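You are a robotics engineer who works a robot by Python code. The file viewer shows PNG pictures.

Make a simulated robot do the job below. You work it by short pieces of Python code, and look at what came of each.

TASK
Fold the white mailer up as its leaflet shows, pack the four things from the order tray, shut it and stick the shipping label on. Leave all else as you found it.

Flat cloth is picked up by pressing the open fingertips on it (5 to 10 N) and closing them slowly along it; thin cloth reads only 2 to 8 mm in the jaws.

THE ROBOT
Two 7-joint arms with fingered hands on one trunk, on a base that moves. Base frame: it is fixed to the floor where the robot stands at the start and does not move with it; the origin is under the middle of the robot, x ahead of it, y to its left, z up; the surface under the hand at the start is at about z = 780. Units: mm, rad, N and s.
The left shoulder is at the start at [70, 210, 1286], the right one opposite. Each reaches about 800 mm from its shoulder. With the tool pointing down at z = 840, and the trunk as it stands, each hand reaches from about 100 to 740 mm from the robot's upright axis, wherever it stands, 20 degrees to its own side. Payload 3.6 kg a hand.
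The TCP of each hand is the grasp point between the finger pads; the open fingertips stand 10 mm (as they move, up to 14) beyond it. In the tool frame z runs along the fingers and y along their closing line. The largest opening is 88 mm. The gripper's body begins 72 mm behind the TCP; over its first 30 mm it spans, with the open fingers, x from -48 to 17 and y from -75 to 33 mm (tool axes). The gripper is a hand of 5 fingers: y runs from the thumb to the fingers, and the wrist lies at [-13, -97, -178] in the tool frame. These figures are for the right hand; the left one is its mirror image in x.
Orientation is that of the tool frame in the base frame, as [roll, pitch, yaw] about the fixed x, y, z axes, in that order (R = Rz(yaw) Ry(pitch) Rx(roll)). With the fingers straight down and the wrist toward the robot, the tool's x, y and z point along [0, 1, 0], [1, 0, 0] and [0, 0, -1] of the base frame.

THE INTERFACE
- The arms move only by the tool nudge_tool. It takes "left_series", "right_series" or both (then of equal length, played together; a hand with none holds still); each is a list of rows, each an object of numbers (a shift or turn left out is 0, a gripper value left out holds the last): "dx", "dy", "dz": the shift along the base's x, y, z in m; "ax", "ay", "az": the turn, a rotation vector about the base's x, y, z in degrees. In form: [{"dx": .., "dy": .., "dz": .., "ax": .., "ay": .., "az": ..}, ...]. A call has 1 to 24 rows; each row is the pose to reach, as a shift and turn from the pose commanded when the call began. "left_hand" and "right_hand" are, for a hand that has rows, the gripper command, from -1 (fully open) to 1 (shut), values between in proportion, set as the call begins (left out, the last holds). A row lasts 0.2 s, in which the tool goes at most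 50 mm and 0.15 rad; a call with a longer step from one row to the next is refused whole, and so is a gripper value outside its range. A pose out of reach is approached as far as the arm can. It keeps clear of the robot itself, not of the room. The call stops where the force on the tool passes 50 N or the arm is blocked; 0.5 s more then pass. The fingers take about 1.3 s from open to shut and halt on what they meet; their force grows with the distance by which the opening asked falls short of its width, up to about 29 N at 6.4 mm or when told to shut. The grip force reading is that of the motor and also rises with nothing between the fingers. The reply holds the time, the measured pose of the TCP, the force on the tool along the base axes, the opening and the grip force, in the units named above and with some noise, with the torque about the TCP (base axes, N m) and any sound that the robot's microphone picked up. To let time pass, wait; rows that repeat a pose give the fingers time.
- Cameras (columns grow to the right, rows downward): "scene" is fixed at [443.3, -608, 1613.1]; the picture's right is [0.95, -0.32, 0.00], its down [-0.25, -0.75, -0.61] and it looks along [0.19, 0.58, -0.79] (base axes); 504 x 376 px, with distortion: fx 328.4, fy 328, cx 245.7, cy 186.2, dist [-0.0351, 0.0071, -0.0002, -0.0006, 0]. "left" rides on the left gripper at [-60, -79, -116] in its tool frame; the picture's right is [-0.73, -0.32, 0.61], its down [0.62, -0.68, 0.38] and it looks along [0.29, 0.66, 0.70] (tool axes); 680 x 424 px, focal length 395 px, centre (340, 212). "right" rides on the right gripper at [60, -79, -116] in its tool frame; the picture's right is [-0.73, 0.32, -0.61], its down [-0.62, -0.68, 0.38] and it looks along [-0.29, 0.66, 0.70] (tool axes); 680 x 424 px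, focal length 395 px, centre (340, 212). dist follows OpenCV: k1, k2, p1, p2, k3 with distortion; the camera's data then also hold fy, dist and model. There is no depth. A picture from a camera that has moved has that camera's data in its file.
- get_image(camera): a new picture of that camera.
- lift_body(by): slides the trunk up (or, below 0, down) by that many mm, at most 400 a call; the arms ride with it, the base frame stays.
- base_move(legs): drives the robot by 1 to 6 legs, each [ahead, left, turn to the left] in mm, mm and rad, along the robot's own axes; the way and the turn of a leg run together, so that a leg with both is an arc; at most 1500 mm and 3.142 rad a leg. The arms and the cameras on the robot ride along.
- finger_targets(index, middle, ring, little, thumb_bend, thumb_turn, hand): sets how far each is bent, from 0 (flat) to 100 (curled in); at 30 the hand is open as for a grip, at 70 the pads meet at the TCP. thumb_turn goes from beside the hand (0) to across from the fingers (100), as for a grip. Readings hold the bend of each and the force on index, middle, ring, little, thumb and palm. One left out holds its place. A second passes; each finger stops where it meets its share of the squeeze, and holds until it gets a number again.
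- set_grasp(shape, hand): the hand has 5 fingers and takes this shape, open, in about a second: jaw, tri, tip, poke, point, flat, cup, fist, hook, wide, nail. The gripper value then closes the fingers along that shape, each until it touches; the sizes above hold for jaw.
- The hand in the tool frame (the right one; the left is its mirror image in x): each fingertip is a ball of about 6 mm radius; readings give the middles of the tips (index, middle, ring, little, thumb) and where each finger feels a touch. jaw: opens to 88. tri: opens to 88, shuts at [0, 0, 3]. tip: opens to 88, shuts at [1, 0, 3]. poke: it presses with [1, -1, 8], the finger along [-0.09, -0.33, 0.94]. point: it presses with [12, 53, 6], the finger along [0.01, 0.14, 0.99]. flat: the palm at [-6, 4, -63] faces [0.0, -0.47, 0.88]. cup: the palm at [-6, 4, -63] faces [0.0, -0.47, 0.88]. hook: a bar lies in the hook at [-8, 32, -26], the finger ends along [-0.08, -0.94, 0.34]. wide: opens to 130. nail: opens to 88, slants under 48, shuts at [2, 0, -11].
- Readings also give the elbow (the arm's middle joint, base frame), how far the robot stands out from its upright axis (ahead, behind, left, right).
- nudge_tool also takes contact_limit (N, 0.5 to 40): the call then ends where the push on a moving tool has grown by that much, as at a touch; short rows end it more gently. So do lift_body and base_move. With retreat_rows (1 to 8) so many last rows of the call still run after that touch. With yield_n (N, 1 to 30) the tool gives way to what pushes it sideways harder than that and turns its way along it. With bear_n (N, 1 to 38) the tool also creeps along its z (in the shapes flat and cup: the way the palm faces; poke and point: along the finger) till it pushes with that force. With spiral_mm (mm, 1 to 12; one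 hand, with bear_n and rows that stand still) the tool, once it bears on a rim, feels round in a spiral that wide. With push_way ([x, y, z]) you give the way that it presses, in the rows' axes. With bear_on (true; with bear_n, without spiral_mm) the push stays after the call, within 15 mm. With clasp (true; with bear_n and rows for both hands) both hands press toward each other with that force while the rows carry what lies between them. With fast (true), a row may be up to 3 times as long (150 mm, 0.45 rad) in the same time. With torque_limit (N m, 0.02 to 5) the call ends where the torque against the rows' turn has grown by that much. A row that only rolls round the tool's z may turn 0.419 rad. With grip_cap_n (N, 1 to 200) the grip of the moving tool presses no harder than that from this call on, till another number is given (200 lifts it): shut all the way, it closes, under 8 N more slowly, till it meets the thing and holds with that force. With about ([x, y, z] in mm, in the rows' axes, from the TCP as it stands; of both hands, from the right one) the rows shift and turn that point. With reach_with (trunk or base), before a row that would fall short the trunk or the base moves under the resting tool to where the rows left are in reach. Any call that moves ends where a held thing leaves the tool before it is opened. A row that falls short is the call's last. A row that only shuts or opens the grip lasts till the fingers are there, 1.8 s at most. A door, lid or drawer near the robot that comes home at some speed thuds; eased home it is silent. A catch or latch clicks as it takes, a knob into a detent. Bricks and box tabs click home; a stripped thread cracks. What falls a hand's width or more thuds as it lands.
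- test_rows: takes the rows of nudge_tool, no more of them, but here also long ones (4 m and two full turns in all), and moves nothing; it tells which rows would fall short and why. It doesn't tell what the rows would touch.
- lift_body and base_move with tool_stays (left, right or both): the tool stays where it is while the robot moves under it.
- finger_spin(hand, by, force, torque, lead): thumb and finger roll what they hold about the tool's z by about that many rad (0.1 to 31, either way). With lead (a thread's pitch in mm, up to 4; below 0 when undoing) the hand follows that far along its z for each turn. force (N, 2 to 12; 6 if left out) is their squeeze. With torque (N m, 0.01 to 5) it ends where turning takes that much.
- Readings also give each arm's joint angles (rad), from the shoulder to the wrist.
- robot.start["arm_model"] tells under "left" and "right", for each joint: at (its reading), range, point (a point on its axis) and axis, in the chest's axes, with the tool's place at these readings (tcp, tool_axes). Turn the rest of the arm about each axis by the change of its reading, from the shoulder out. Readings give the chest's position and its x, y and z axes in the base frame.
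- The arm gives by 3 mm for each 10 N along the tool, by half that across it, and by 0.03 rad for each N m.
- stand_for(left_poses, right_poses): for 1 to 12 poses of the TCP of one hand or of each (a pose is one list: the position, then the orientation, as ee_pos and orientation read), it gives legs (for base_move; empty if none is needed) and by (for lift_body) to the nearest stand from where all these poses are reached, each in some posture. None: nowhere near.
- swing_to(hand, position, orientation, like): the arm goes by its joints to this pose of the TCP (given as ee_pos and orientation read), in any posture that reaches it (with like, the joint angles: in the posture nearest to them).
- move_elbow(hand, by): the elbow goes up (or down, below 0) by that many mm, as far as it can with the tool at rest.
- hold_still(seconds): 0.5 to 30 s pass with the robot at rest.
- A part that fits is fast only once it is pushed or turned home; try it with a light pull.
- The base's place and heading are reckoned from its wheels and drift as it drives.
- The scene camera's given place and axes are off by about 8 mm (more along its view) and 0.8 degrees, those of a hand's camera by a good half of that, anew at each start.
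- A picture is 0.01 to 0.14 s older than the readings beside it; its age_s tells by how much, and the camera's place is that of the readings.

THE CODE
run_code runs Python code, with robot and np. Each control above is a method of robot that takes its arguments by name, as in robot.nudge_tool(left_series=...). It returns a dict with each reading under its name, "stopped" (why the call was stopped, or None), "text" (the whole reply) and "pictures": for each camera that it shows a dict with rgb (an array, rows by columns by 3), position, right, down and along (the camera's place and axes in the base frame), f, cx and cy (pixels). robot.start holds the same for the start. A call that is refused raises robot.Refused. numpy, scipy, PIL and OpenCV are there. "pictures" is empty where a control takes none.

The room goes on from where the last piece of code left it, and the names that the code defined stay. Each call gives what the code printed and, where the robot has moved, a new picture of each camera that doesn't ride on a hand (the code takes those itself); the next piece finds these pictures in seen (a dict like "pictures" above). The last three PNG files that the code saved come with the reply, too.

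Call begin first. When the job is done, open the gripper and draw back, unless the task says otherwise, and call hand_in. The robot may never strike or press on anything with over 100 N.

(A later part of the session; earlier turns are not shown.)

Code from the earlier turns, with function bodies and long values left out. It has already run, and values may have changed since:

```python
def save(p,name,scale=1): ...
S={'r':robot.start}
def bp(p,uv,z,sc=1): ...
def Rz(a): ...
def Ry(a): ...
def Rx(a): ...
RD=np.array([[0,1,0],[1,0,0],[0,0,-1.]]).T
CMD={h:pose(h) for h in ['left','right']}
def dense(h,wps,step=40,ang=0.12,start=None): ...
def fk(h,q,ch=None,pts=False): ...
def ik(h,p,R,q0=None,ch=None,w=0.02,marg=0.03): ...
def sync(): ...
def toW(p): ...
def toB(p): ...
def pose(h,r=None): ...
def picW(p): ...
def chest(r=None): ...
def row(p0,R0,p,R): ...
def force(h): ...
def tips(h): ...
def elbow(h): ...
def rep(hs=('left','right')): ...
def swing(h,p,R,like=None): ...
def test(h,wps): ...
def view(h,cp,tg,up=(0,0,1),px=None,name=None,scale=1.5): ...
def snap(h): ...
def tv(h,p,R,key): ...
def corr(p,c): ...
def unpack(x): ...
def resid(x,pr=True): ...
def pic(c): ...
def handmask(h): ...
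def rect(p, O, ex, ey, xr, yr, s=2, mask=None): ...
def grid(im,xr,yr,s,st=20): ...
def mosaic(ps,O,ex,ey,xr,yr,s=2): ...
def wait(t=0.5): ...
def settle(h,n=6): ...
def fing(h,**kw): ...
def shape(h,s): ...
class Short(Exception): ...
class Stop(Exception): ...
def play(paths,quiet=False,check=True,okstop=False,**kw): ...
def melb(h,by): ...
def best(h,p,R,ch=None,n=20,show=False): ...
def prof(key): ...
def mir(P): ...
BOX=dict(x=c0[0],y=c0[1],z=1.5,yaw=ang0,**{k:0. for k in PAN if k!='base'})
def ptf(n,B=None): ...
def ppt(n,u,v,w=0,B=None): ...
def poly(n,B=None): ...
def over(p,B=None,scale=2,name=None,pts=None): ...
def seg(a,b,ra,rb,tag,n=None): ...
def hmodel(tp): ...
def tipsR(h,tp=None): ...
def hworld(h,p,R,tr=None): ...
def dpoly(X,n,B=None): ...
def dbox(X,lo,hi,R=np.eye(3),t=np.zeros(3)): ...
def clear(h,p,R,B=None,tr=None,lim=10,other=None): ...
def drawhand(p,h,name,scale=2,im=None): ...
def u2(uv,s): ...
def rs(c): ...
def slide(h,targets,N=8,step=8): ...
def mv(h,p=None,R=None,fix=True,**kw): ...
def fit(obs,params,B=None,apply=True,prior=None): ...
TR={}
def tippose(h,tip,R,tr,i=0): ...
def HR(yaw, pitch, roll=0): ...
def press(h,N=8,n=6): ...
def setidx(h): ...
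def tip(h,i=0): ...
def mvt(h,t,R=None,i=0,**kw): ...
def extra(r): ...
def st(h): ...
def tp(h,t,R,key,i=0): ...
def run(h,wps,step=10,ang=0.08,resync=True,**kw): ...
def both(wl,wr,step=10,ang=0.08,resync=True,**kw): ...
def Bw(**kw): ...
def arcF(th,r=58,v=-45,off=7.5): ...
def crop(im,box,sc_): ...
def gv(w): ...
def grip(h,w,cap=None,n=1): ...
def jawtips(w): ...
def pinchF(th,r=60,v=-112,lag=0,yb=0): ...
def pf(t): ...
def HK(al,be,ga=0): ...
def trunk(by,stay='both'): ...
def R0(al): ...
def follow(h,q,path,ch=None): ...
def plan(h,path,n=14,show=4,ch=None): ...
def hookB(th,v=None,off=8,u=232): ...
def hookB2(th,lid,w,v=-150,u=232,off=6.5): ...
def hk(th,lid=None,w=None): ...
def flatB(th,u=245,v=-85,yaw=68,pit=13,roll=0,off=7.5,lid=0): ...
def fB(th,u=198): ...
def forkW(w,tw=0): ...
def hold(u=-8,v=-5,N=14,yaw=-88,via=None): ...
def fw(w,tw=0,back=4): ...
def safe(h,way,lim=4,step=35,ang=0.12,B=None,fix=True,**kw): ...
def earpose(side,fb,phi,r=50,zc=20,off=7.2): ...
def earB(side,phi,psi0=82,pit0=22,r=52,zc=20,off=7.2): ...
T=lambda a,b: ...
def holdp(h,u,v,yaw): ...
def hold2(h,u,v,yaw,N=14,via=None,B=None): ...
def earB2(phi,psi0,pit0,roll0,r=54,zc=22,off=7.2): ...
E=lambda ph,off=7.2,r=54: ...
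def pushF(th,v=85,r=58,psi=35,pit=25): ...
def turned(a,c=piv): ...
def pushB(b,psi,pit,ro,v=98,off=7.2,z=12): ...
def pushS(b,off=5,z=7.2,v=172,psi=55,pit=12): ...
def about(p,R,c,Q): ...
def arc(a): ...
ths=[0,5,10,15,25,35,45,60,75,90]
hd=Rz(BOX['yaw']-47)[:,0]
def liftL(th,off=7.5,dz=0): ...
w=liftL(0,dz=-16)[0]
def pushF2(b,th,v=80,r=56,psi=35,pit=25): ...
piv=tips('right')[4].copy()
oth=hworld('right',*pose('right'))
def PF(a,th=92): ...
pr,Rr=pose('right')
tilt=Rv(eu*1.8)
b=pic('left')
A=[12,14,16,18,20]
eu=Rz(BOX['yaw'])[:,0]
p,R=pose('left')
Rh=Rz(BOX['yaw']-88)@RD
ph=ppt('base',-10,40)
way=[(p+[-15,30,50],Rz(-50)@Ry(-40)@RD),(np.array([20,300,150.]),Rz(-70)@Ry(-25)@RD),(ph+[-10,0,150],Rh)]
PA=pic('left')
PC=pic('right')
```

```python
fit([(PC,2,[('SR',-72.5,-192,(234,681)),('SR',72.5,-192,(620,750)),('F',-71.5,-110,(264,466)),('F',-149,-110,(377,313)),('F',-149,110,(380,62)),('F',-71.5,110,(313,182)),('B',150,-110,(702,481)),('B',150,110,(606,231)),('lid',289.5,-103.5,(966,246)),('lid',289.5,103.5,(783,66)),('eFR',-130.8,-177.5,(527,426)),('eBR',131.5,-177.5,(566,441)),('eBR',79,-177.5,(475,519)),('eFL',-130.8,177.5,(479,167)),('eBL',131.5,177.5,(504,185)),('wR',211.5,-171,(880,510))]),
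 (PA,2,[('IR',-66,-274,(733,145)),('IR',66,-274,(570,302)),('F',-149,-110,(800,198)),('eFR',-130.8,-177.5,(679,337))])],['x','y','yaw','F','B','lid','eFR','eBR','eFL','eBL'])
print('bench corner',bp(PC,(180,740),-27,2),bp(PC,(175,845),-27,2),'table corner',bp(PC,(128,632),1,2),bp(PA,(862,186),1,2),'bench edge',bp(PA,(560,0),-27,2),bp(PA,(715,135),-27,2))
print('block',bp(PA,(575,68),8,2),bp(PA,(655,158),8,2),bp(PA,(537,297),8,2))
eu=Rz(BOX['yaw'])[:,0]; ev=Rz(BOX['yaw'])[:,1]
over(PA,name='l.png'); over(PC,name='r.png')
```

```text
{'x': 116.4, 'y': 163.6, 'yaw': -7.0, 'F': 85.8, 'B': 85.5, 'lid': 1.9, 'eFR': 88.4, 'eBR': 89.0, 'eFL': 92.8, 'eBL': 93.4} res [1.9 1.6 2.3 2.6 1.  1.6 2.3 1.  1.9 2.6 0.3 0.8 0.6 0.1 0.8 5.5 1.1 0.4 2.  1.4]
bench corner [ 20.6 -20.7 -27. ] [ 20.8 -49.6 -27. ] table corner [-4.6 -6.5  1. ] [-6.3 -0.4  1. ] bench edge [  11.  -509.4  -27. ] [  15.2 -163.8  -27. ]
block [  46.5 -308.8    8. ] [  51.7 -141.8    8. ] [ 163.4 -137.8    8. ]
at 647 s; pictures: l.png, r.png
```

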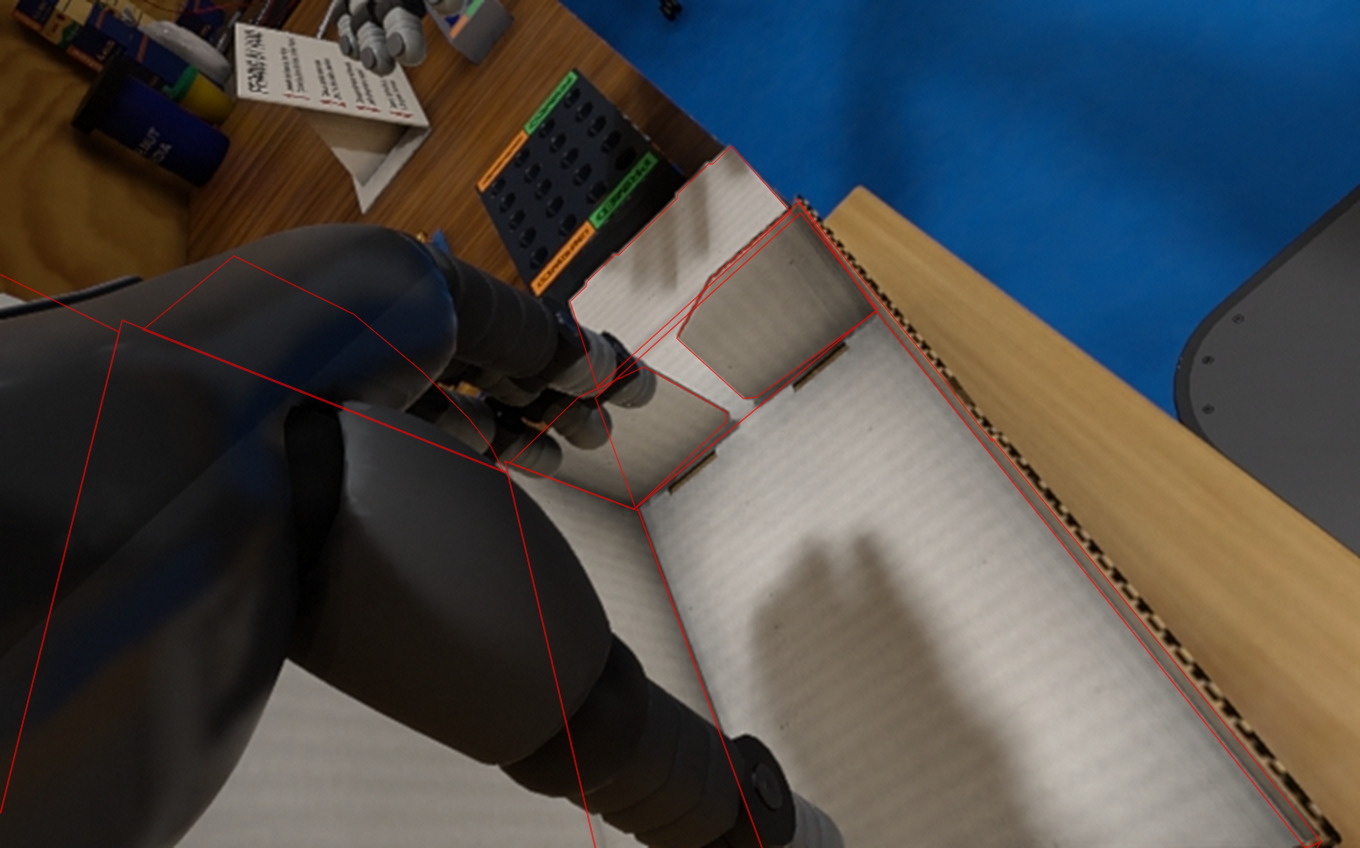

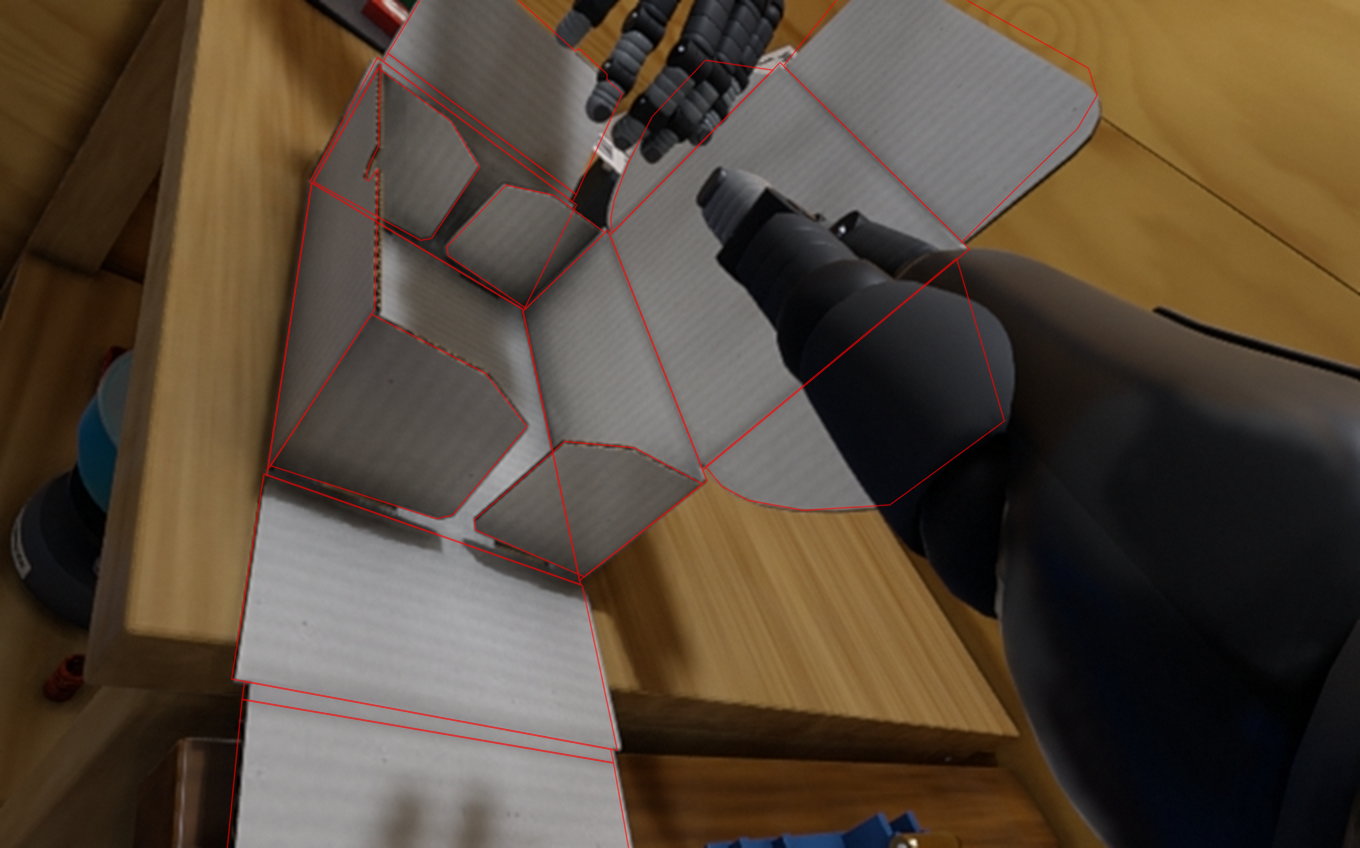

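```python
def holdJ(h,u,v,N=18,yaw=88):
    g=1 if h=='left' else -1
    R=Rz(BOX['yaw']-g*yaw)@RD@Rx(-1.0); p=ppt('base',u,g*v); p[2]=16
    safe(h,[(p+[0,0,110],R),(p+[0,0,12],R)],lim=3,fix=False); mv(h,p,R); press(h,N,n=8); st(h)
holdJ('left',-8,40)
print(S['r']['left_joint angles'])
def liftR(th,off=7.5,dz=0,r=118):
    u=np.interp(th,[0,12,40],[-50,-50,-22])
    psi=np.interp(th,[0,15,60],[25,28,70]); pit=np.interp(th,[0,30,90],[3,5,20])
    b=Bw(SR=th); t=ppt('SR',u,-112.5-r,-off,b)+[0,0,dz]
    return tp('right',t,HR(BOX['yaw']+psi,pit),'flat',1),b
oth=hworld('left',*pose('left'))
w,b=liftR(0,dz=-7); print('pre',w[0].round(),clear('right',*w,B=b,lim=14,other=oth))
ths=[0,5,10,15,25,35,45,60,75,90]
for th in ths:
    q,b=liftR(th); print(th,q[0].round(),clear('right',*q,B=b,lim=12,other=oth))
hd=Rz(BOX['yaw']+25)[:,0]
way=[(w[0]-hd*55+[0,0,70],w[1]),(w[0]-hd*55,w[1]),w]
CMD['right']=pose('right'); test('right',way+[liftR(t)[0] for t in ths]); print(S['r']['right_joint angles'])
o=plan('right',way+[liftR(t)[0] for t in ths])
```

```text
Traceback (most recent call last):
  File "code131", line 6, in <module>
    holdJ('left',-8,40)
    ~~~~~^^^^^^^^^^^^^^
  File "code131", line 5, in holdJ
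    safe(h,[(p+[0,0,110],R),(p+[0,0,12],R)],lim=3,fix=False); mv(h,p,R); press(h,N,n=8); st(h)
    ~~~~^^^^^^^^^^^^^^^^^^^^^^^^^^^^^^^^^^^^^^^^^^^^^^^^^^^^
  File "code89", line 7, in safe
    r=play({h:dense(h,way,step,ang)},**kw)
  File "code23", line 15, in play
    if 'fall short' in t: raise Short(t.split('\nleft fingertips')[0].split('\nright fingertips')[0])
                          ^^^^^^^^^^^^^^^^^^^^^^^^^^^^^^^^^^^^^^^^^^^^^^^^^^^^^^^^^^^^^^^^^^^^^^^^^^^
Short: left hand would fall short: row 2, 3, 4 (row 2: joint 1, 2 at its end (1 is at the shoulder); short by 4.0 mm and 0.0 rad; another posture of the arm reaches the last pose; with reach_with the robot looks for a place from which the rows are in reach)
at 647 s; pictures: scene
```

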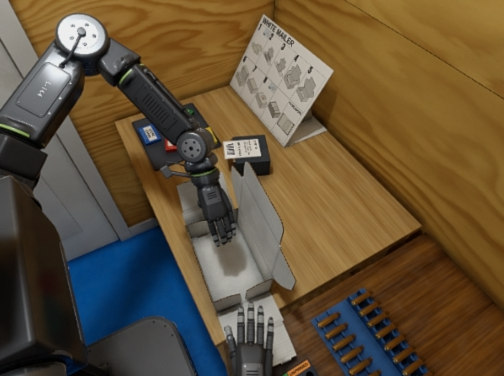

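```python
def qnow(h): return np.array(S['r'][h+'_joint angles'])
def swsim(h,q0,q1,n=12):
    out=[]
    for s in np.linspace(0,1,n):
        r_=fk(h,q0+(q1-q0)*s,pts=True); out.append(r_)
    return out
p,R=pose('left')
tg=(np.array([10,400,200.]),Rz(-55)@Ry(-30)@RD)
safe('left',[(p+[-15,10,30],R),tg],fix=False); print(qnow('left'))
```

```text
left: pos [ 11.2 398.2 196.7] err [ 1.2 -1.8 -3.3] 0.3deg F [ 0.3  0.4 -0.3] w 87.9 ff [0.0, 0.0, 0.0, 0.1, 0.0, 0.0] elb [-359.  563.  217.]
[-0.7  0.8  0.8  2.4  1.9 -1.1 -0.9]
at 650 s; pictures: scene
```

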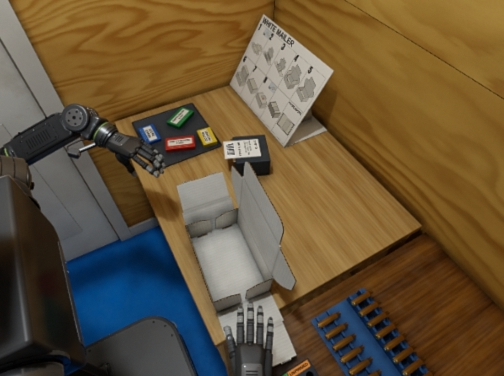

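```python
def swcheck(h,p,R,q1,q0=None,lim=30,tr=None):
    q0=qnow(h) if q0 is None else q0; out=[]
    for pp,RR,P in swsim(h,q0,q1,9): out.append((pp.round().tolist(),P[3].round().tolist(),clear(h,pp,RR,lim=lim,tr=tr)))
    for o in out: print('   ',o)
for tgt in [(np.array([70,400,230.]),Rz(-55)@Ry(-20)@RD)]:
    for q0 in ([1.2,1.1,-1.6,2.1,1.5,-0.7,-0.5],[1.2,1.1,-1.6,2.1,-1.2,0.7,2.2],[1.5,1.0,-1.8,2.1,0.3,-0.7,0.8]):
        q,e,a,P=ik('left',*tgt,np.array(q0),w=0.002); print(q.round(2),round(e,1),P[3].round()); swcheck('left',*tgt,q)
```

```text
[ 1.5  1.8 -1.6  2.2  2.2 -0.7 -0.8] 0.0 [-277.  641.  390.]
    ([9.0, 399.0, 197.0], [-360.0, 563.0, 216.0], {})
    ([35.0, 336.0, 219.0], [-294.0, 582.0, 211.0], {})
    ([44.0, 290.0, 235.0], [-238.0, 598.0, 229.0], {})
    ([45.0, 266.0, 240.0], [-198.0, 612.0, 263.0], {})
    ([48.0, 264.0, 237.0], [-178.0, 623.0, 304.0], {})
    ([55.0, 284.0, 232.0], [-180.0, 633.0, 346.0], {})
    ([63.0, 319.0, 230.0], [-202.0, 639.0, 378.0], {})
    ([69.0, 361.0, 230.0], [-236.0, 642.0, 394.0], {})
    ([70.0, 400.0, 230.0], [-277.0, 641.0, 390.0], {})
[ 1.4  1.8 -1.5  2.2 -0.9  0.6  2.3] 0.0 [-277.  640.  396.]
    ([9.0, 399.0, 197.0], [-360.0, 563.0, 216.0], {})
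    ([85.0, 377.0, 206.0], [-296.0, 582.0, 212.0], {})
    ([147.0, 354.0, 240.0], [-242.0, 599.0, 229.0], {})
    ([182.0, 328.0, 288.0], [-203.0, 612.0, 262.0], {})
    ([187.0, 302.0, 330.0], [-183.0, 624.0, 303.0], {})
    ([168.0, 287.0, 344.0], [-183.0, 633.0, 344.0], {})
    ([138.0, 295.0, 325.0], [-202.0, 639.0, 377.0], {})
    ([106.0, 336.0, 282.0], [-236.0, 642.0, 396.0], {})
    ([70.0, 400.0, 230.0], [-277.0, 640.0, 396.0], {})
[ 2.   1.8 -2.   2.2  2.1 -0.8 -0.7] 0.0 [-279.  639.  358.]
    ([9.0, 399.0, 197.0], [-360.0, 563.0, 216.0], {})
    ([37.0, 327.0, 222.0], [-283.0, 582.0, 208.0], {})
    ([45.0, 277.0, 238.0], [-218.0, 597.0, 230.0], {})
    ([46.0, 257.0, 241.0], [-176.0, 611.0, 271.0], {})
    ([51.0, 265.0, 237.0], [-161.0, 623.0, 319.0], {})
    ([59.0, 296.0, 233.0], [-173.0, 633.0, 361.0], {})
    ([67.0, 339.0, 233.0], [-205.0, 640.0, 385.0], {})
    ([69.0, 378.0, 233.0], [-245.0, 642.0, 385.0], {})
    ([70.0, 400.0, 230.0], [-279.0, 639.0, 358.0], {})
at 650 s; pictures: none, as the robot has not moved
```

```python
tgt=(np.array([70,400,230.]),Rz(-55)@Ry(-20)@RD)
swing('left',*tgt,like=[1.5,1.8,-1.6,2.2,2.2,-0.7,-0.8])
Rh=Rz(BOX['yaw']-88)@RD; ph=ppt('base',-8,40); ph[2]=16
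test('left',[(ph+[-10,0,150],Rh),(ph+[0,0,60],Rh),(ph,Rh)])
safe('left',[(ph+[-10,0,150],Rh)],fix=False); print(qnow('left'))
```

```text
None [1.283, 1.801, -1.372, 2.262, 2.262, -0.651, -0.864]
left: pos [ 70.2 400.5 229.1] err [ 0.2  0.5 -0.9] 0.1deg F [-0.5  0.2  0.6] w 87.9 ff [0.1, 0.1, 0.0, 0.0, 0.1, 0.0] elb [-281.  642.  394.]
every row is in reach
left: pos [103.1 203.  165.9] err [-0.1 -1.2 -0.1] 0.3deg F [-0.8 -0.1 -0.5] w 87.9 ff [0.0, 0.0, 0.0, 0.0, 0.0, 0.0] elb [-28. 548. 329.]
[ 1.3  0.9 -1.4  2.   1.8 -1.1 -0.6]
at 656 s; pictures: scene
```

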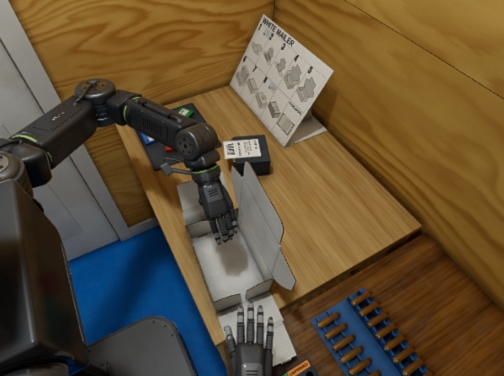

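```python
holdJ('left',-8,40)
print(S['r']['left_joint angles'])
def liftR(th,off=7.5,dz=0,r=118):
    u=np.interp(th,[0,12,40],[-50,-50,-22])
    psi=np.interp(th,[0,15,60],[25,28,70]); pit=np.interp(th,[0,30,90],[3,5,20])
    b=Bw(SR=th); t=ppt('SR',u,-112.5-r,-off,b)+[0,0,dz]
    return tp('right',t,HR(BOX['yaw']+psi,pit),'flat',1),b
oth=hworld('left',*pose('left'))
w,b=liftR(0,dz=-7); print('pre',w[0].round(),clear('right',*w,B=b,lim=14,other=oth))
ths=[0,5,10,15,25,35,45,60,75,90]
for th in ths:
    q,b=liftR(th); print(th,q[0].round(),clear('right',*q,B=b,lim=12,other=oth))
hd=Rz(BOX['yaw']+25)[:,0]
way=[(w[0]-hd*55+[0,0,70],w[1]),(w[0]-hd*55,w[1]),w]
CMD['right']=pose('right'); test('right',way+[liftR(t)[0] for t in ths]); print(S['r']['right_joint angles'])
o=plan('right',way+[liftR(t)[0] for t in ths])
```

```text
left: pos [114.3 205.5  30.5] err [1.  1.3 2.5] 0.3deg F [ 0.  -0.3  0.8] w 87.9 ff [0.0, 0.0, 0.1, 0.1, 0.0, 0.1] elb [-35. 538. 276.]
left: pos [114.7 204.5  16. ] err [1.4 0.2 0. ] 0.5deg F [ 0.8 -0.1 -0.4] w 87.9 ff [0.0, 0.0, 0.0, 0.1, 0.1, 0.0] elb [-35. 529. 265.]
left: pos [114.8 203.5  10.4] err [0. 0. 0.] 0.0deg F [-0.6  3.1 18.9] w 87.8 ff [0.0, 16.1, 0.1, 0.0, 3.5, 0.0] elb [-37. 532. 262.]
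   tips [105.1 155.2  10.1] ff [0.0, 16.1, 0.1, 0.0, 3.5, 0.0] touch [None, [7.5, 52.5, 8.7], None, None, [-0.4, -50.5, 6.1]] mean [ 0.2  2.1 14. ]
[1.045, 0.798, -1.499, 1.766, 1.672, -0.843, -0.902]
pre [-24. -70. -74.] {'IR': ('middle2', -2.3), 'bench': ('littleT', 7.1)}
0 [-24. -70. -67.] {'IR': ('ring2', -7.1)}
5 [-24. -71. -56.] {'IR': ('middle2', -7.3)}
10 [-24. -72. -46.] {'IR': ('middle2', -6.7)}
15 [-21. -72. -35.] {'IR': ('middle2', -7.1)}
25 [ -8. -78. -15.] {'IR': ('index2', -6.1)}
35 [  7. -80.   6.] {'IR': ('indexT', -5.4)}
45 [ 18. -79.  25.] {'IR': ('indexT', -4.1)}
60 [ 32. -70.  50.] {'IR': ('middleT', -2.0)}
75 [ 34. -46.  69.] {'IR': ('middleT', -1.5)}
90 [ 36. -18.  80.] {'IR': ('middleT', -0.9)}
every row is in reach
[0.314, 1.623, -0.853, 2.365, 2.339, -0.209, -1.23]
0.18 [0.1, 1.3, -1.7, 2.3, -1.5, -1.1, 2.1] [0.2, 1.3, -0.7, 2.3, -1.9, 0.5, 2.8] [-244. -377.  276.]
0.18 [-0.1, 1.3, -1.5, 2.3, -1.5, -1.1, 2.1] [0.1, 1.2, -0.6, 2.3, -1.9, 0.6, 2.8] [-258. -377.  276.]
0.18 [-0.2, 1.3, -1.3, 2.3, -1.5, -1.1, 2.1] [0.0, 1.2, -0.5, 2.3, -1.9, 0.6, 2.7] [-268. -376.  276.]
0.18 [-0.4, 1.3, -1.1, 2.3, -1.5, -1.0, 2.1] [-0.0, 1.1, -0.4, 2.3, -1.9, 0.7, 2.7] [-286. -374.  275.]
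at 661 s; pictures: scene
```

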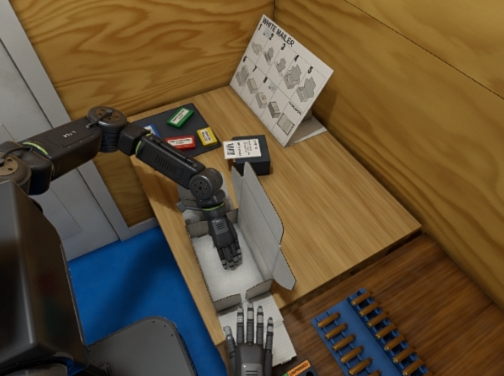

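```python
def liftR(th,off=7.5,dz=0,r=120):
    u=np.interp(th,[0,12,40],[-52,-52,-22])
    psi=np.interp(th,[0,15,60],[25,28,70]); pit=np.interp(th,[0,30,90],[-4,3,20])
    b=Bw(SR=th); t=ppt('SR',u,-112.5-r,-off,b)+[0,0,dz]
    return tp('right',t,HR(BOX['yaw']+psi,pit),'flat',1),b
w,b=liftR(0,dz=-7); print('pre',w[0].round(),clear('right',*w,B=b,lim=14,other=oth))
way=[(w[0]-hd*45+[0,0,60],w[1]),(w[0]-hd*35,w[1])]
CMD['right']=pose('right'); print([c for c in (clear('right',*q,lim=8) for q in dense('right',way,12)) if c])
if test('right',way+[w]+[liftR(t)[0] for t in ths]):
    p,R=pose('right')
    safe('right',[(p+[-75,-10,-40],HR(30,15))]+way,lim=3,step=25); print(tips('right'),qnow('right'))
    PC=pic('right'); over(PC,name='r.png')
```

```text
pre [-19. -69. -81.] {'IR': ('middle2', 1.1), 'bench': ('littleT', 3.6)}
[]
every row is in reach
Traceback (most recent call last):
  File "code136", line 12, in <module>
    safe('right',[(p+[-75,-10,-40],HR(30,15))]+way,lim=3,step=25); print(tips('right'),qnow('right'))
    ~~~~^^^^^^^^^^^^^^^^^^^^^^^^^^^^^^^^^^^^^^^^^^^^^^^^^^^^^^^^^
  File "code89", line 7, in safe
    r=play({h:dense(h,way,step,ang)},**kw)
  File "code23", line 15, in play
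    if 'fall short' in t: raise Short(t.split('\nleft fingertips')[0].split('\nright fingertips')[0])
                          ^^^^^^^^^^^^^^^^^^^^^^^^^^^^^^^^^^^^^^^^^^^^^^^^^^^^^^^^^^^^^^^^^^^^^^^^^^^
Short: right hand would fall short: row 3, 4, 5, 6, 7 (row 3: joint 4 at its end (1 is at the shoulder); short by 19.0 mm and 0.105 rad; another posture of the arm reaches the last pose; with reach_with the robot looks for a place from which the rows are in reach)
at 661 s; pictures: scene
```

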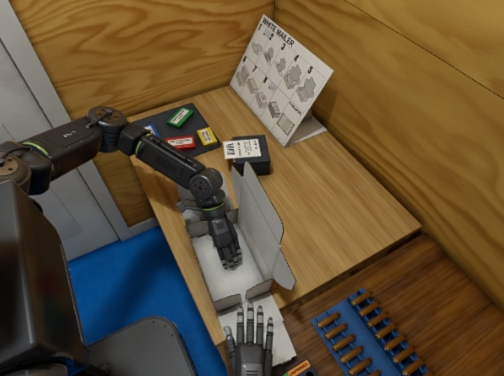

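```python
safe('right',way,lim=3,step=25); print(tips('right'),qnow('right'))
PC=pic('right'); over(PC,name='r.png')
```

```text
right: pos [-50.9 -80.9 -80. ] err [ 0.9 -1.1  1.2] 0.3deg F [-0.2 -0.7  0.5] w 0.0 ff [0.0, 0.0, 0.1, 0.1, 0.0, 0.1] elb [-205. -342.  207.]
[[ -10.7  -56.8  -10.7]
 [   4.1  -72.9   -7.9]
 [   2.5  -92.8   -9.6]
 [ -11.8 -116.3  -15. ]
 [ -52.8  -45.8  -20.2]] [ 0.3  1.1 -1.9  1.9  1.6  1.3 -0.8]
at 668 s; pictures: scene, r.png
```

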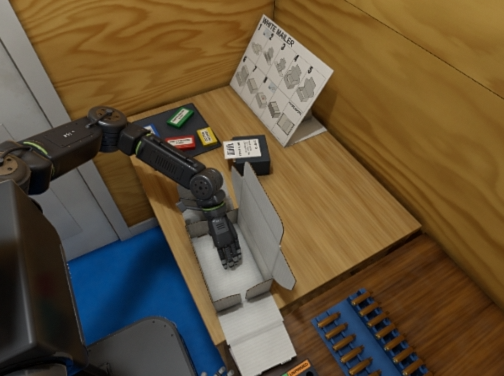

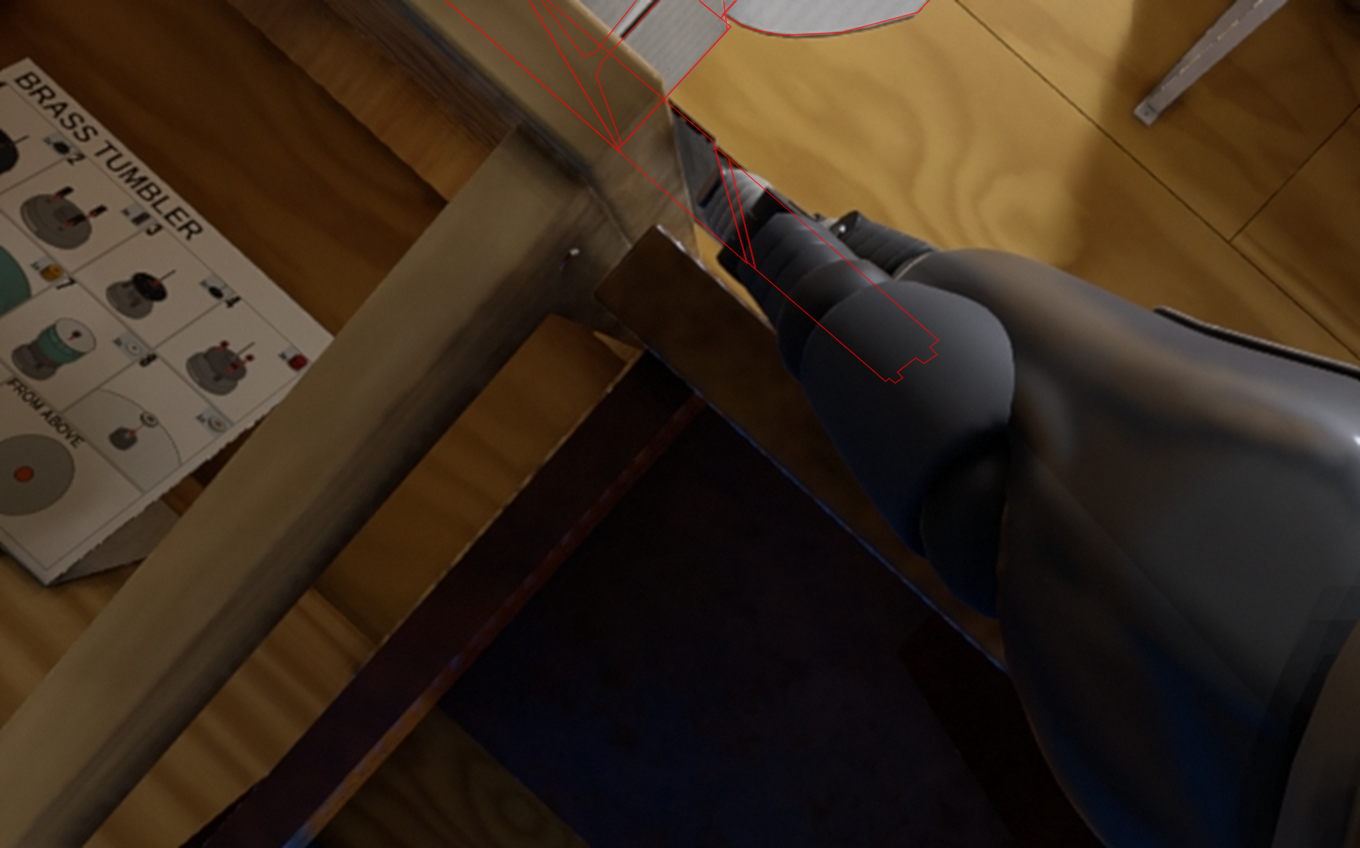

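```python
p,R=pose('right')
run('right',[(p+[0,0,-3],R),(w[0]+[0,0,-2],w[1])],step=5,contact_limit=3); st('right')
run('right',[liftR(t)[0] for t in (0,5,10,15,25,35)],step=8); st('right')
run('right',[liftR(t)[0] for t in (45,60,70,80)],step=8); st('right')
a=pic('left'); over(a,B=Bw(SR=78,PR=6),name='l.png'); c=pic('right'); over(c,B=Bw(SR=78,PR=6),name='r.png')
```

```text
right: pos [-19.8 -68.1 -85.1] err [-1.3  0.9 -1.9] 0.2deg F [-0.8  0.6 -0.7] w 0.0 ff [0.0, 0.0, 0.1, 0.0, 0.0, 0.0] elb [-208. -338.  200.]
   tips [ 20.1 -43.6 -15.8] ff [0.0, 0.0, 0.1, 0.0, 0.0, 0.0] touch None mean 
right: pos [  7.6 -82.6   4.6] err [-0.  -2.1 -0.1] 0.4deg F [-1.1  0.1 -0.8] w 80.5 ff [1.2, 0.1, 0.0, 0.1, 0.0, 0.0] elb [-218. -385.  311.]
   tips [ 43.8 -40.   66.2] ff [1.2, 0.1, 0.0, 0.1, 0.0, 0.0] touch [[14.1, 85.8, -18.4], None, None, None, None] mean 
right: pos [ 34.1 -37.2  75.7] err [-0.6 -0.3  1.1] 0.3deg F [ 0.2 -0.4 -0.1] w 0.0 ff [0.1, 0.7, 0.0, 0.1, 0.0, 0.0] elb [-153. -380.  375.]
   tips [ 55.9  28.1 124.3] ff [0.1, 0.7, 0.0, 0.1, 0.0, 0.0] touch [None, [-5.4, 95.2, -15.9], None, None, None] mean
at 676 s; pictures: scene, l.png, r.png
```

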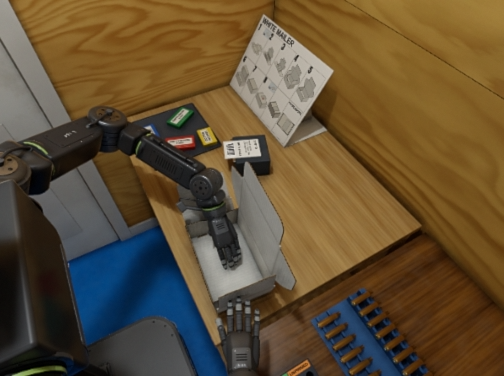

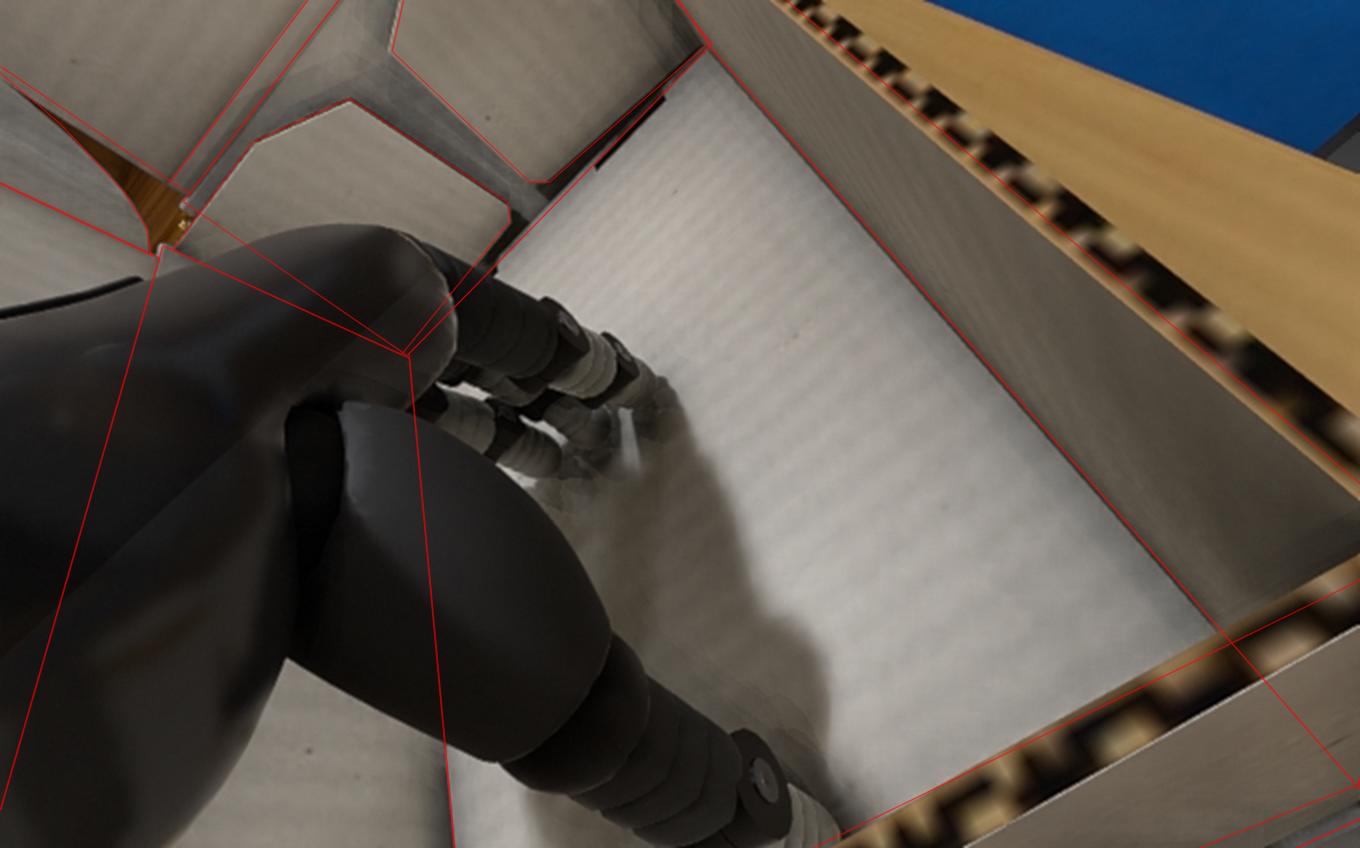

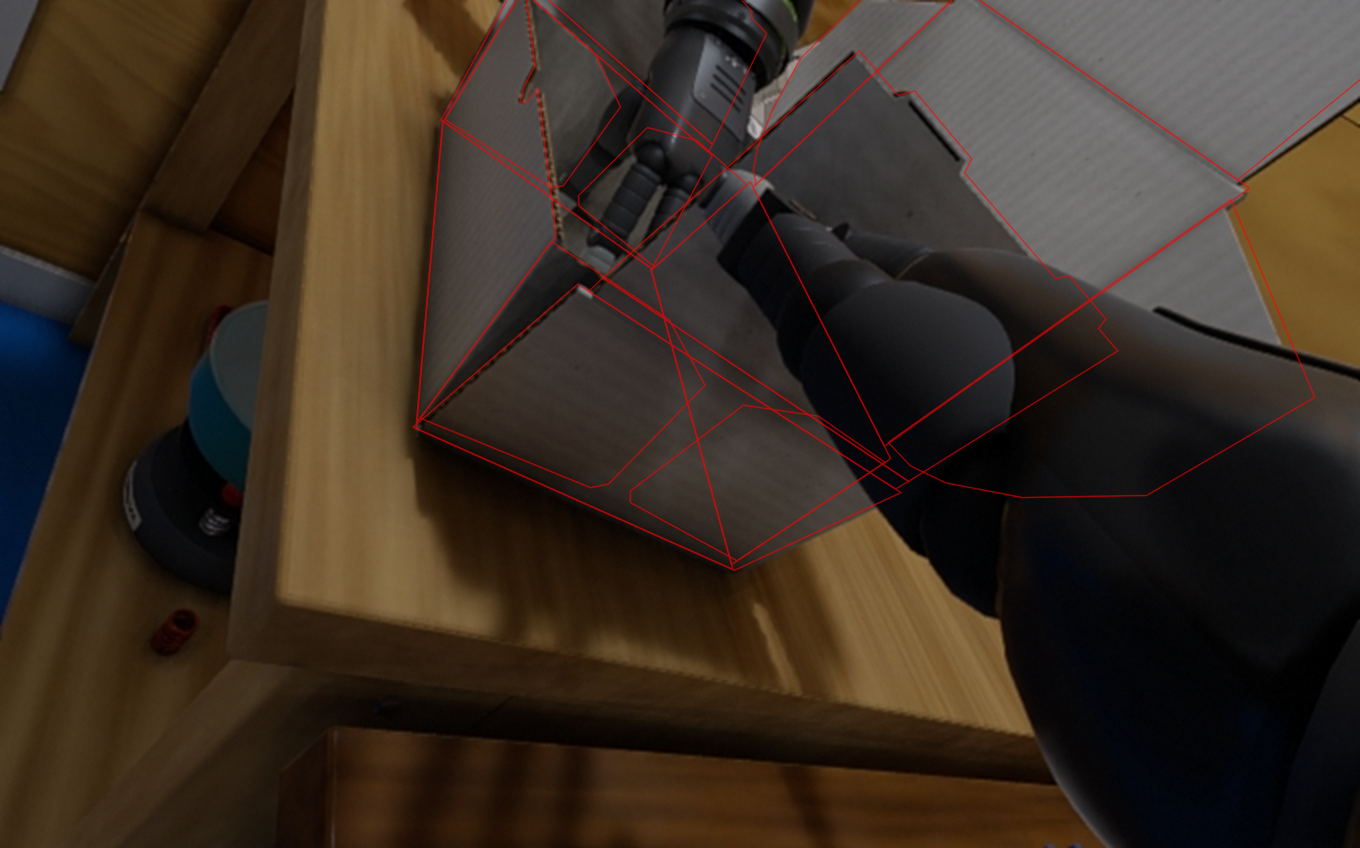

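```python
def BR(g,S_=90,sp=0.5): return Bw(SR=S_,PR=g*sp,IR=g*(1-sp),eFR=91,eBR=91)
def rollF(g,r=38,u=-15,off=7.5):
    b=BR(g); t=ppt('IR',u,-197.5-r,-off,b)
    return tp('right',t,HR(BOX['yaw']+np.interp(g,[0,40],[74,84]),20+g*0.55),'flat',1)
for g in (0,20,40,60,80): print(g,clear('right',*rollF(g),B=BR(g),lim=14,other=oth))
CMD['right']=pose('right')
for g in (0,12,24,36):
    play({'right':dense('right',[rollF(g)],5)}); r=wait(0.5); print(g,r['right_finger forces'],force('right'),tip('right',1).round())
a=pic('left'); over(a,B=BR(36),name='l.png'); c=pic('right'); over(c,B=BR(36),name='r.png')
```

```text
0 {'IR': ('middleT', -0.8)}
20 {'IR': ('middleT', -0.4)}
40 {'IR': ('middleT', -0.1)}
60 {'IR': ('middleT', 0.2)}
80 {'IR': ('middleT', 0.6)}
0 [0.0, 0.7, 0.1, 0.0, 0.0, 0.1] [ 0.4 -1.1  0.2] [ 87.  50. 130.]
12 [0.0, 1.4, 0.0, 0.0, 0.0, 0.0] [ 0.1 -1.6 -0.5] [ 91.  60. 126.]
24 [0.0, 1.7, 0.0, 0.0, 0.0, 0.1] [ 0.4 -0.7  0.4] [ 90.  69. 130.]
36 [0.0, 1.8, 0.0, 0.0, 0.1, 0.0] [-0.1 -1.4  1.6] [ 89.  76. 124.]
at 688 s; pictures: scene, l.png, r.png
```

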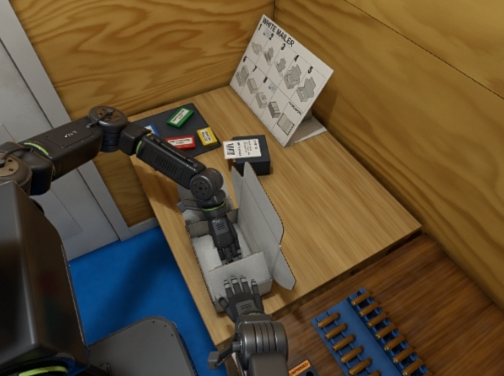

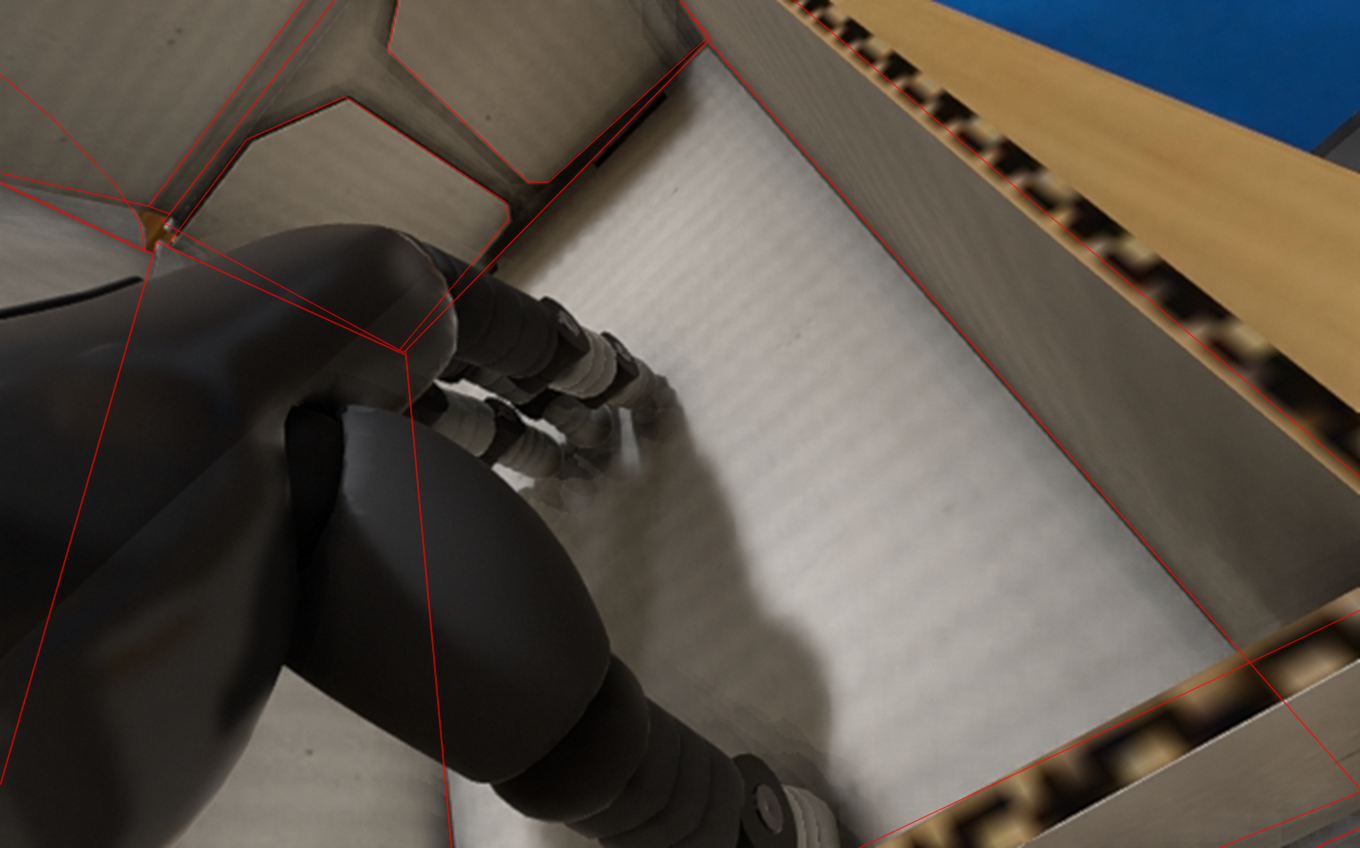

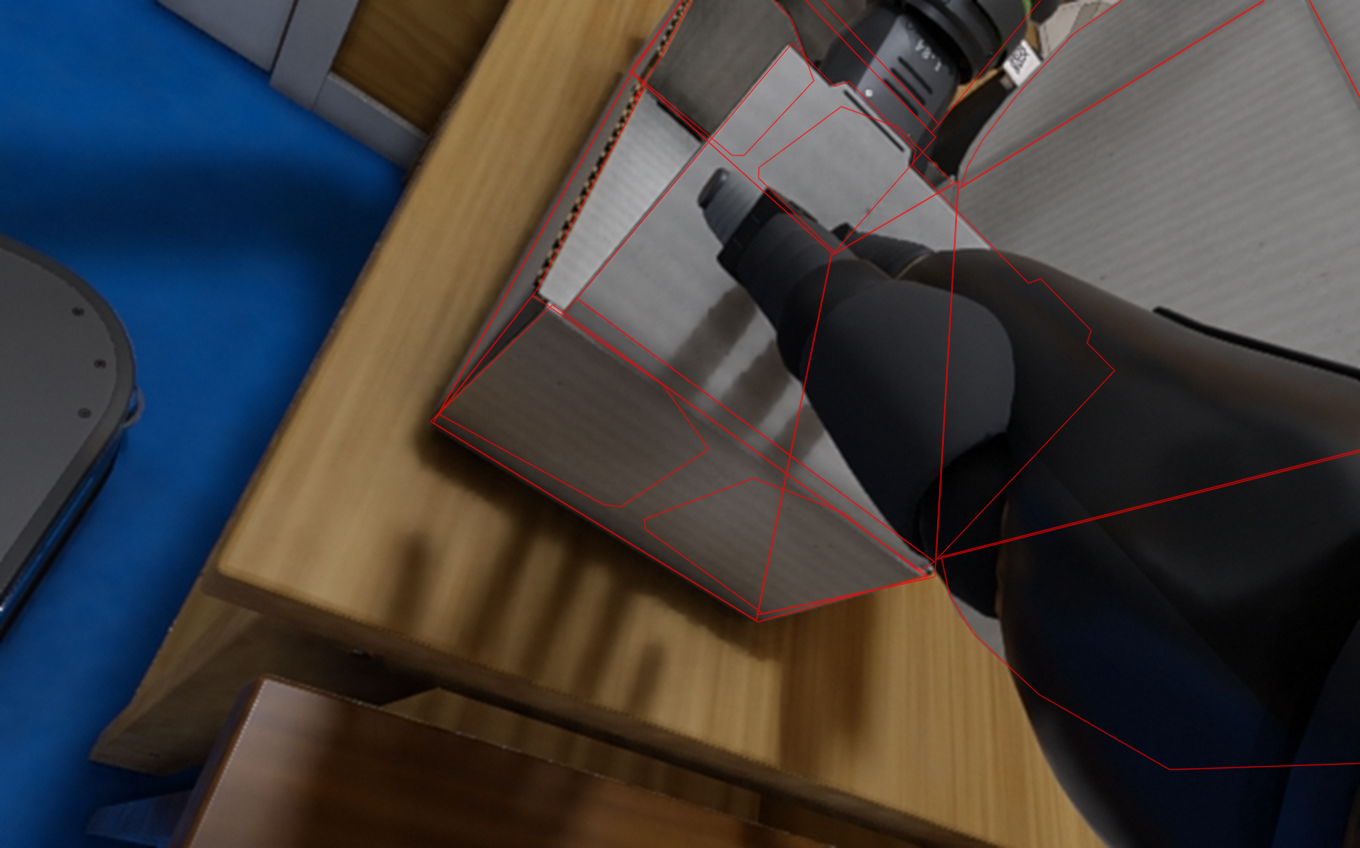

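```python
for g in (50,65,80):
    play({'right':dense('right',[rollF(g)],5)}); r=wait(0.5); print(g,r['right_finger forces'],force('right'),tip('right',1).round())
st('left')
a=pic('left'); over(a,B=BR(80),name='l.png'); c=pic('right'); over(c,B=BR(80),name='r.png'); save(c,'r2.png',2)
```

```text
50 [0.0, 2.0, 0.1, 0.0, 0.0, 0.0] [ 0.9 -0.7  2.3] [ 92.  89. 122.]
Traceback (most recent call last):
  File "code140", line 3, in <module>
    play({'right':dense('right',[rollF(g)],5)}); r=wait(0.5); print(g,r['right_finger forces'],force('right'),tip('right',1).round())
    ~~~~^^^^^^^^^^^^^^^^^^^^^^^^^^^^^^^^^^^^^^^
  File "code23", line 15, in play
    if 'fall short' in t: raise Short(t.split('\nleft fingertips')[0].split('\nright fingertips')[0])
                          ^^^^^^^^^^^^^^^^^^^^^^^^^^^^^^^^^^^^^^^^^^^^^^^^^^^^^^^^^^^^^^^^^^^^^^^^^^^
Short: right hand would fall short: row 2 (row 2: joint 6, 7 at its end (1 is at the shoulder); short by 5.0 mm and 0.052 rad; another posture of the arm reaches the last pose; with reach_with the robot looks for a place from which the rows are in reach)
at 692 s; pictures: scene
```

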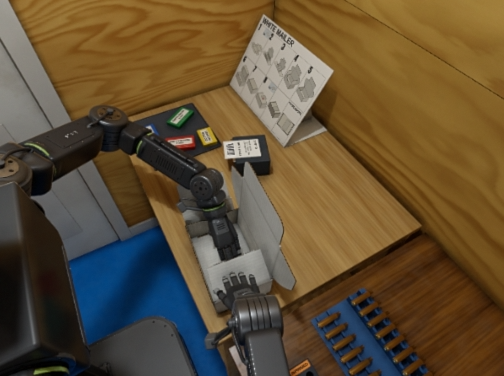

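```python
print(S['r']['right_joint angles'],elbow('right'))
def rollJ(h,g,r=None,u0=-10,zt=None,tilt=None,psi=88,gap=0.0,off=7.2):
    side='R' if h=='right' else 'L'; sg=-1 if side=='R' else 1
    b=Bw(**{'S'+side:90,'P'+side:g/2,'I'+side:g/2,'eF'+side:91,'eB'+side:91})
    r=np.interp(g,[0,90,180],[45,52,54]) if r is None else r
    Rb=Rz(BOX['yaw']); o=ppt('base',0,0)
    f=Rb.T@(ppt('I'+side,0,sg*(197.5+r),-off,b)-o); fs,fz=sg*f[1],f[2]
    ts=112.5+7.3+gap
    if tilt is None: tilt=np.interp(g,[0,90,120,150,180],[50,44,30,12,0])
    d=(ts-fs)/np.cos(np.radians(tilt)) if g>=90 else 95.
    d=min(d,100.)
    w=np.clip((d-13)/87*88,0,88)
    R=Rb@Rz(-sg*psi)@Ry(-tilt)@RD
    t=Rb@np.array([u0,sg*fs,fz])+o
    tr=jawtips(w); tt=tr[1].copy(); tt[0]=0
    p=t-R@tt
    return p,R,w,b
for g in (0,30,60,90,105,120,135,150,165,180):
    p,R,w_,b=rollJ('right',g); th=Rz(BOX['yaw']).T@(p+R@jawtips(w_)[4]-ppt('base',0,0))
    print(g,p.round(),round(w_),'thumb',th.round(),clear('right',p,R,B=b,tr=jawtips(w_),lim=8,other=oth))
path=[rollJ('right',g)[:2] for g in (0,30,60,90,105,120,135,150,165,180)]
o=plan('right',path,n=20,show=6); m,Q=follow('right',qnow('right'),path); print(m); print(np.round(Q,2))
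```

```text
[1.403, 1.005, -1.614, 2.241, -1.698, 1.0, 3.007] [ -66.  -332.1  340.1]
0 [87. 14. 98.] 83 thumb [ -12. -182.   58.] {'IR': ('middleT', 0.5)}
30 [90. 38. 98.] 83 thumb [ -12. -159.   60.] {'IR': ('middleT', 0.5)}
60 [92. 60. 85.] 83 thumb [ -12. -138.   48.] {'IR': ('middleT', 0.4)}
90 [94. 75. 64.] 76 thumb [ -12. -121.   31.] {'eFR': ('thumbT', 4.7), 'SR': ('thumbT', 1.2), 'IR': ('middleT', 0.2)}
105 [94. 76. 57.] 68 thumb [ -12. -121.   29.] {'eFR': ('thumbT', 4.5), 'SR': ('thumbT', 0.9), 'IR': ('indexT', 0.1)}
120 [94. 75. 49.] 58 thumb [ -12. -120.   28.] {'eFR': ('thumbT', 4.2), 'SR': ('thumbT', 0.6), 'IR': ('middleT', 0.0)}
135 [94. 72. 44.] 46 thumb [ -12. -120.   29.] {'eFR': ('thumbT', 3.9), 'SR': ('thumbT', 0.3), 'IR': ('middleT', -0.0)}
150 [94. 68. 38.] 34 thumb [ -12. -120.   29.] {'eFR': ('thumbT', 3.7), 'SR': ('thumbT', 0.1), 'IR': ('middleT', -0.1)}
165 [93. 63. 34.] 21 thumb [ -11. -120.   27.] {'eFR': ('thumbT', 3.6), 'SR': ('thumbT', 0.0), 'IR': ('ringT', -0.1)}
180 [93. 56. 30.] 7 thumb [ -11. -120.   26.] {'eBR': ('ringT', 1.3), 'eFR': ('indexT', 2.3), 'SR': ('thumbT', -0.0), 'PR': ('little1', 6.9), 'IR': ('ringT', -0.6)}
0.35 [0.2, 0.9, -0.5, 1.8, 2.4, -0.9, -1.6] [0.7, 0.7, -1.1, 2.0, 1.2, -1.1, -0.4] [-194. -311.  169.]
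0.35 [0.3, 1.0, -0.8, 1.8, 2.6, -0.8, -1.8] [1.0, 0.8, -1.4, 2.0, 1.3, -0.8, -0.4] [-175. -333.  204.]
0.31 [0.1, 0.8, -0.5, 1.8, 2.3, -0.9, -1.6] [0.7, 0.7, -1.0, 2.0, 1.2, -1.1, -0.5] [-197. -305.  163.]
0.27 [0.2, 0.9, -0.6, 1.8, -0.7, 0.8, 1.5] [0.8, 0.8, -1.2, 2.0, -1.9, 1.0, 2.7] [-186. -322.  185.]
0.23 [0.3, 1.0, -0.7, 1.8, -0.6, 0.8, 1.4] [1.0, 0.8, -1.4, 2.0, -1.8, 0.9, 2.8] [-176. -332.  202.]
0.2 [0.4, 1.0, -0.8, 1.8, -0.5, 0.8, 1.3] [1.1, 0.8, -1.6, 2.0, -1.8, 0.7, 2.8] [-169. -338.  214.]
0.31651086977214504
[[ 0.1  0.8 -0.5  1.8 -0.8  0.9  1.6]
 [ 0.2  0.8 -0.6  1.9 -0.9  0.8  1.7]
 [ 0.2  0.8 -0.6  1.9 -1.   0.8  1.7]
 [ 0.3  0.7 -0.7  1.8 -1.1  0.8  1.7]
 [ 0.4  0.8 -0.8  1.9 -1.2  0.7  1.9]
 [ 0.4  0.8 -0.8  1.9 -1.4  0.7  2.1]
 [ 0.5  0.8 -0.9  1.9 -1.6  0.8  2.3]
 [ 0.6  0.8 -1.   2.  -1.8  0.9  2.5]
 [ 0.6  0.8 -1.   2.  -1.9  1.   2.6]
 [ 0.7  0.7 -1.   2.  -1.9  1.1  2.7]]
at 692 s; pictures: none, as the robot has not moved
```

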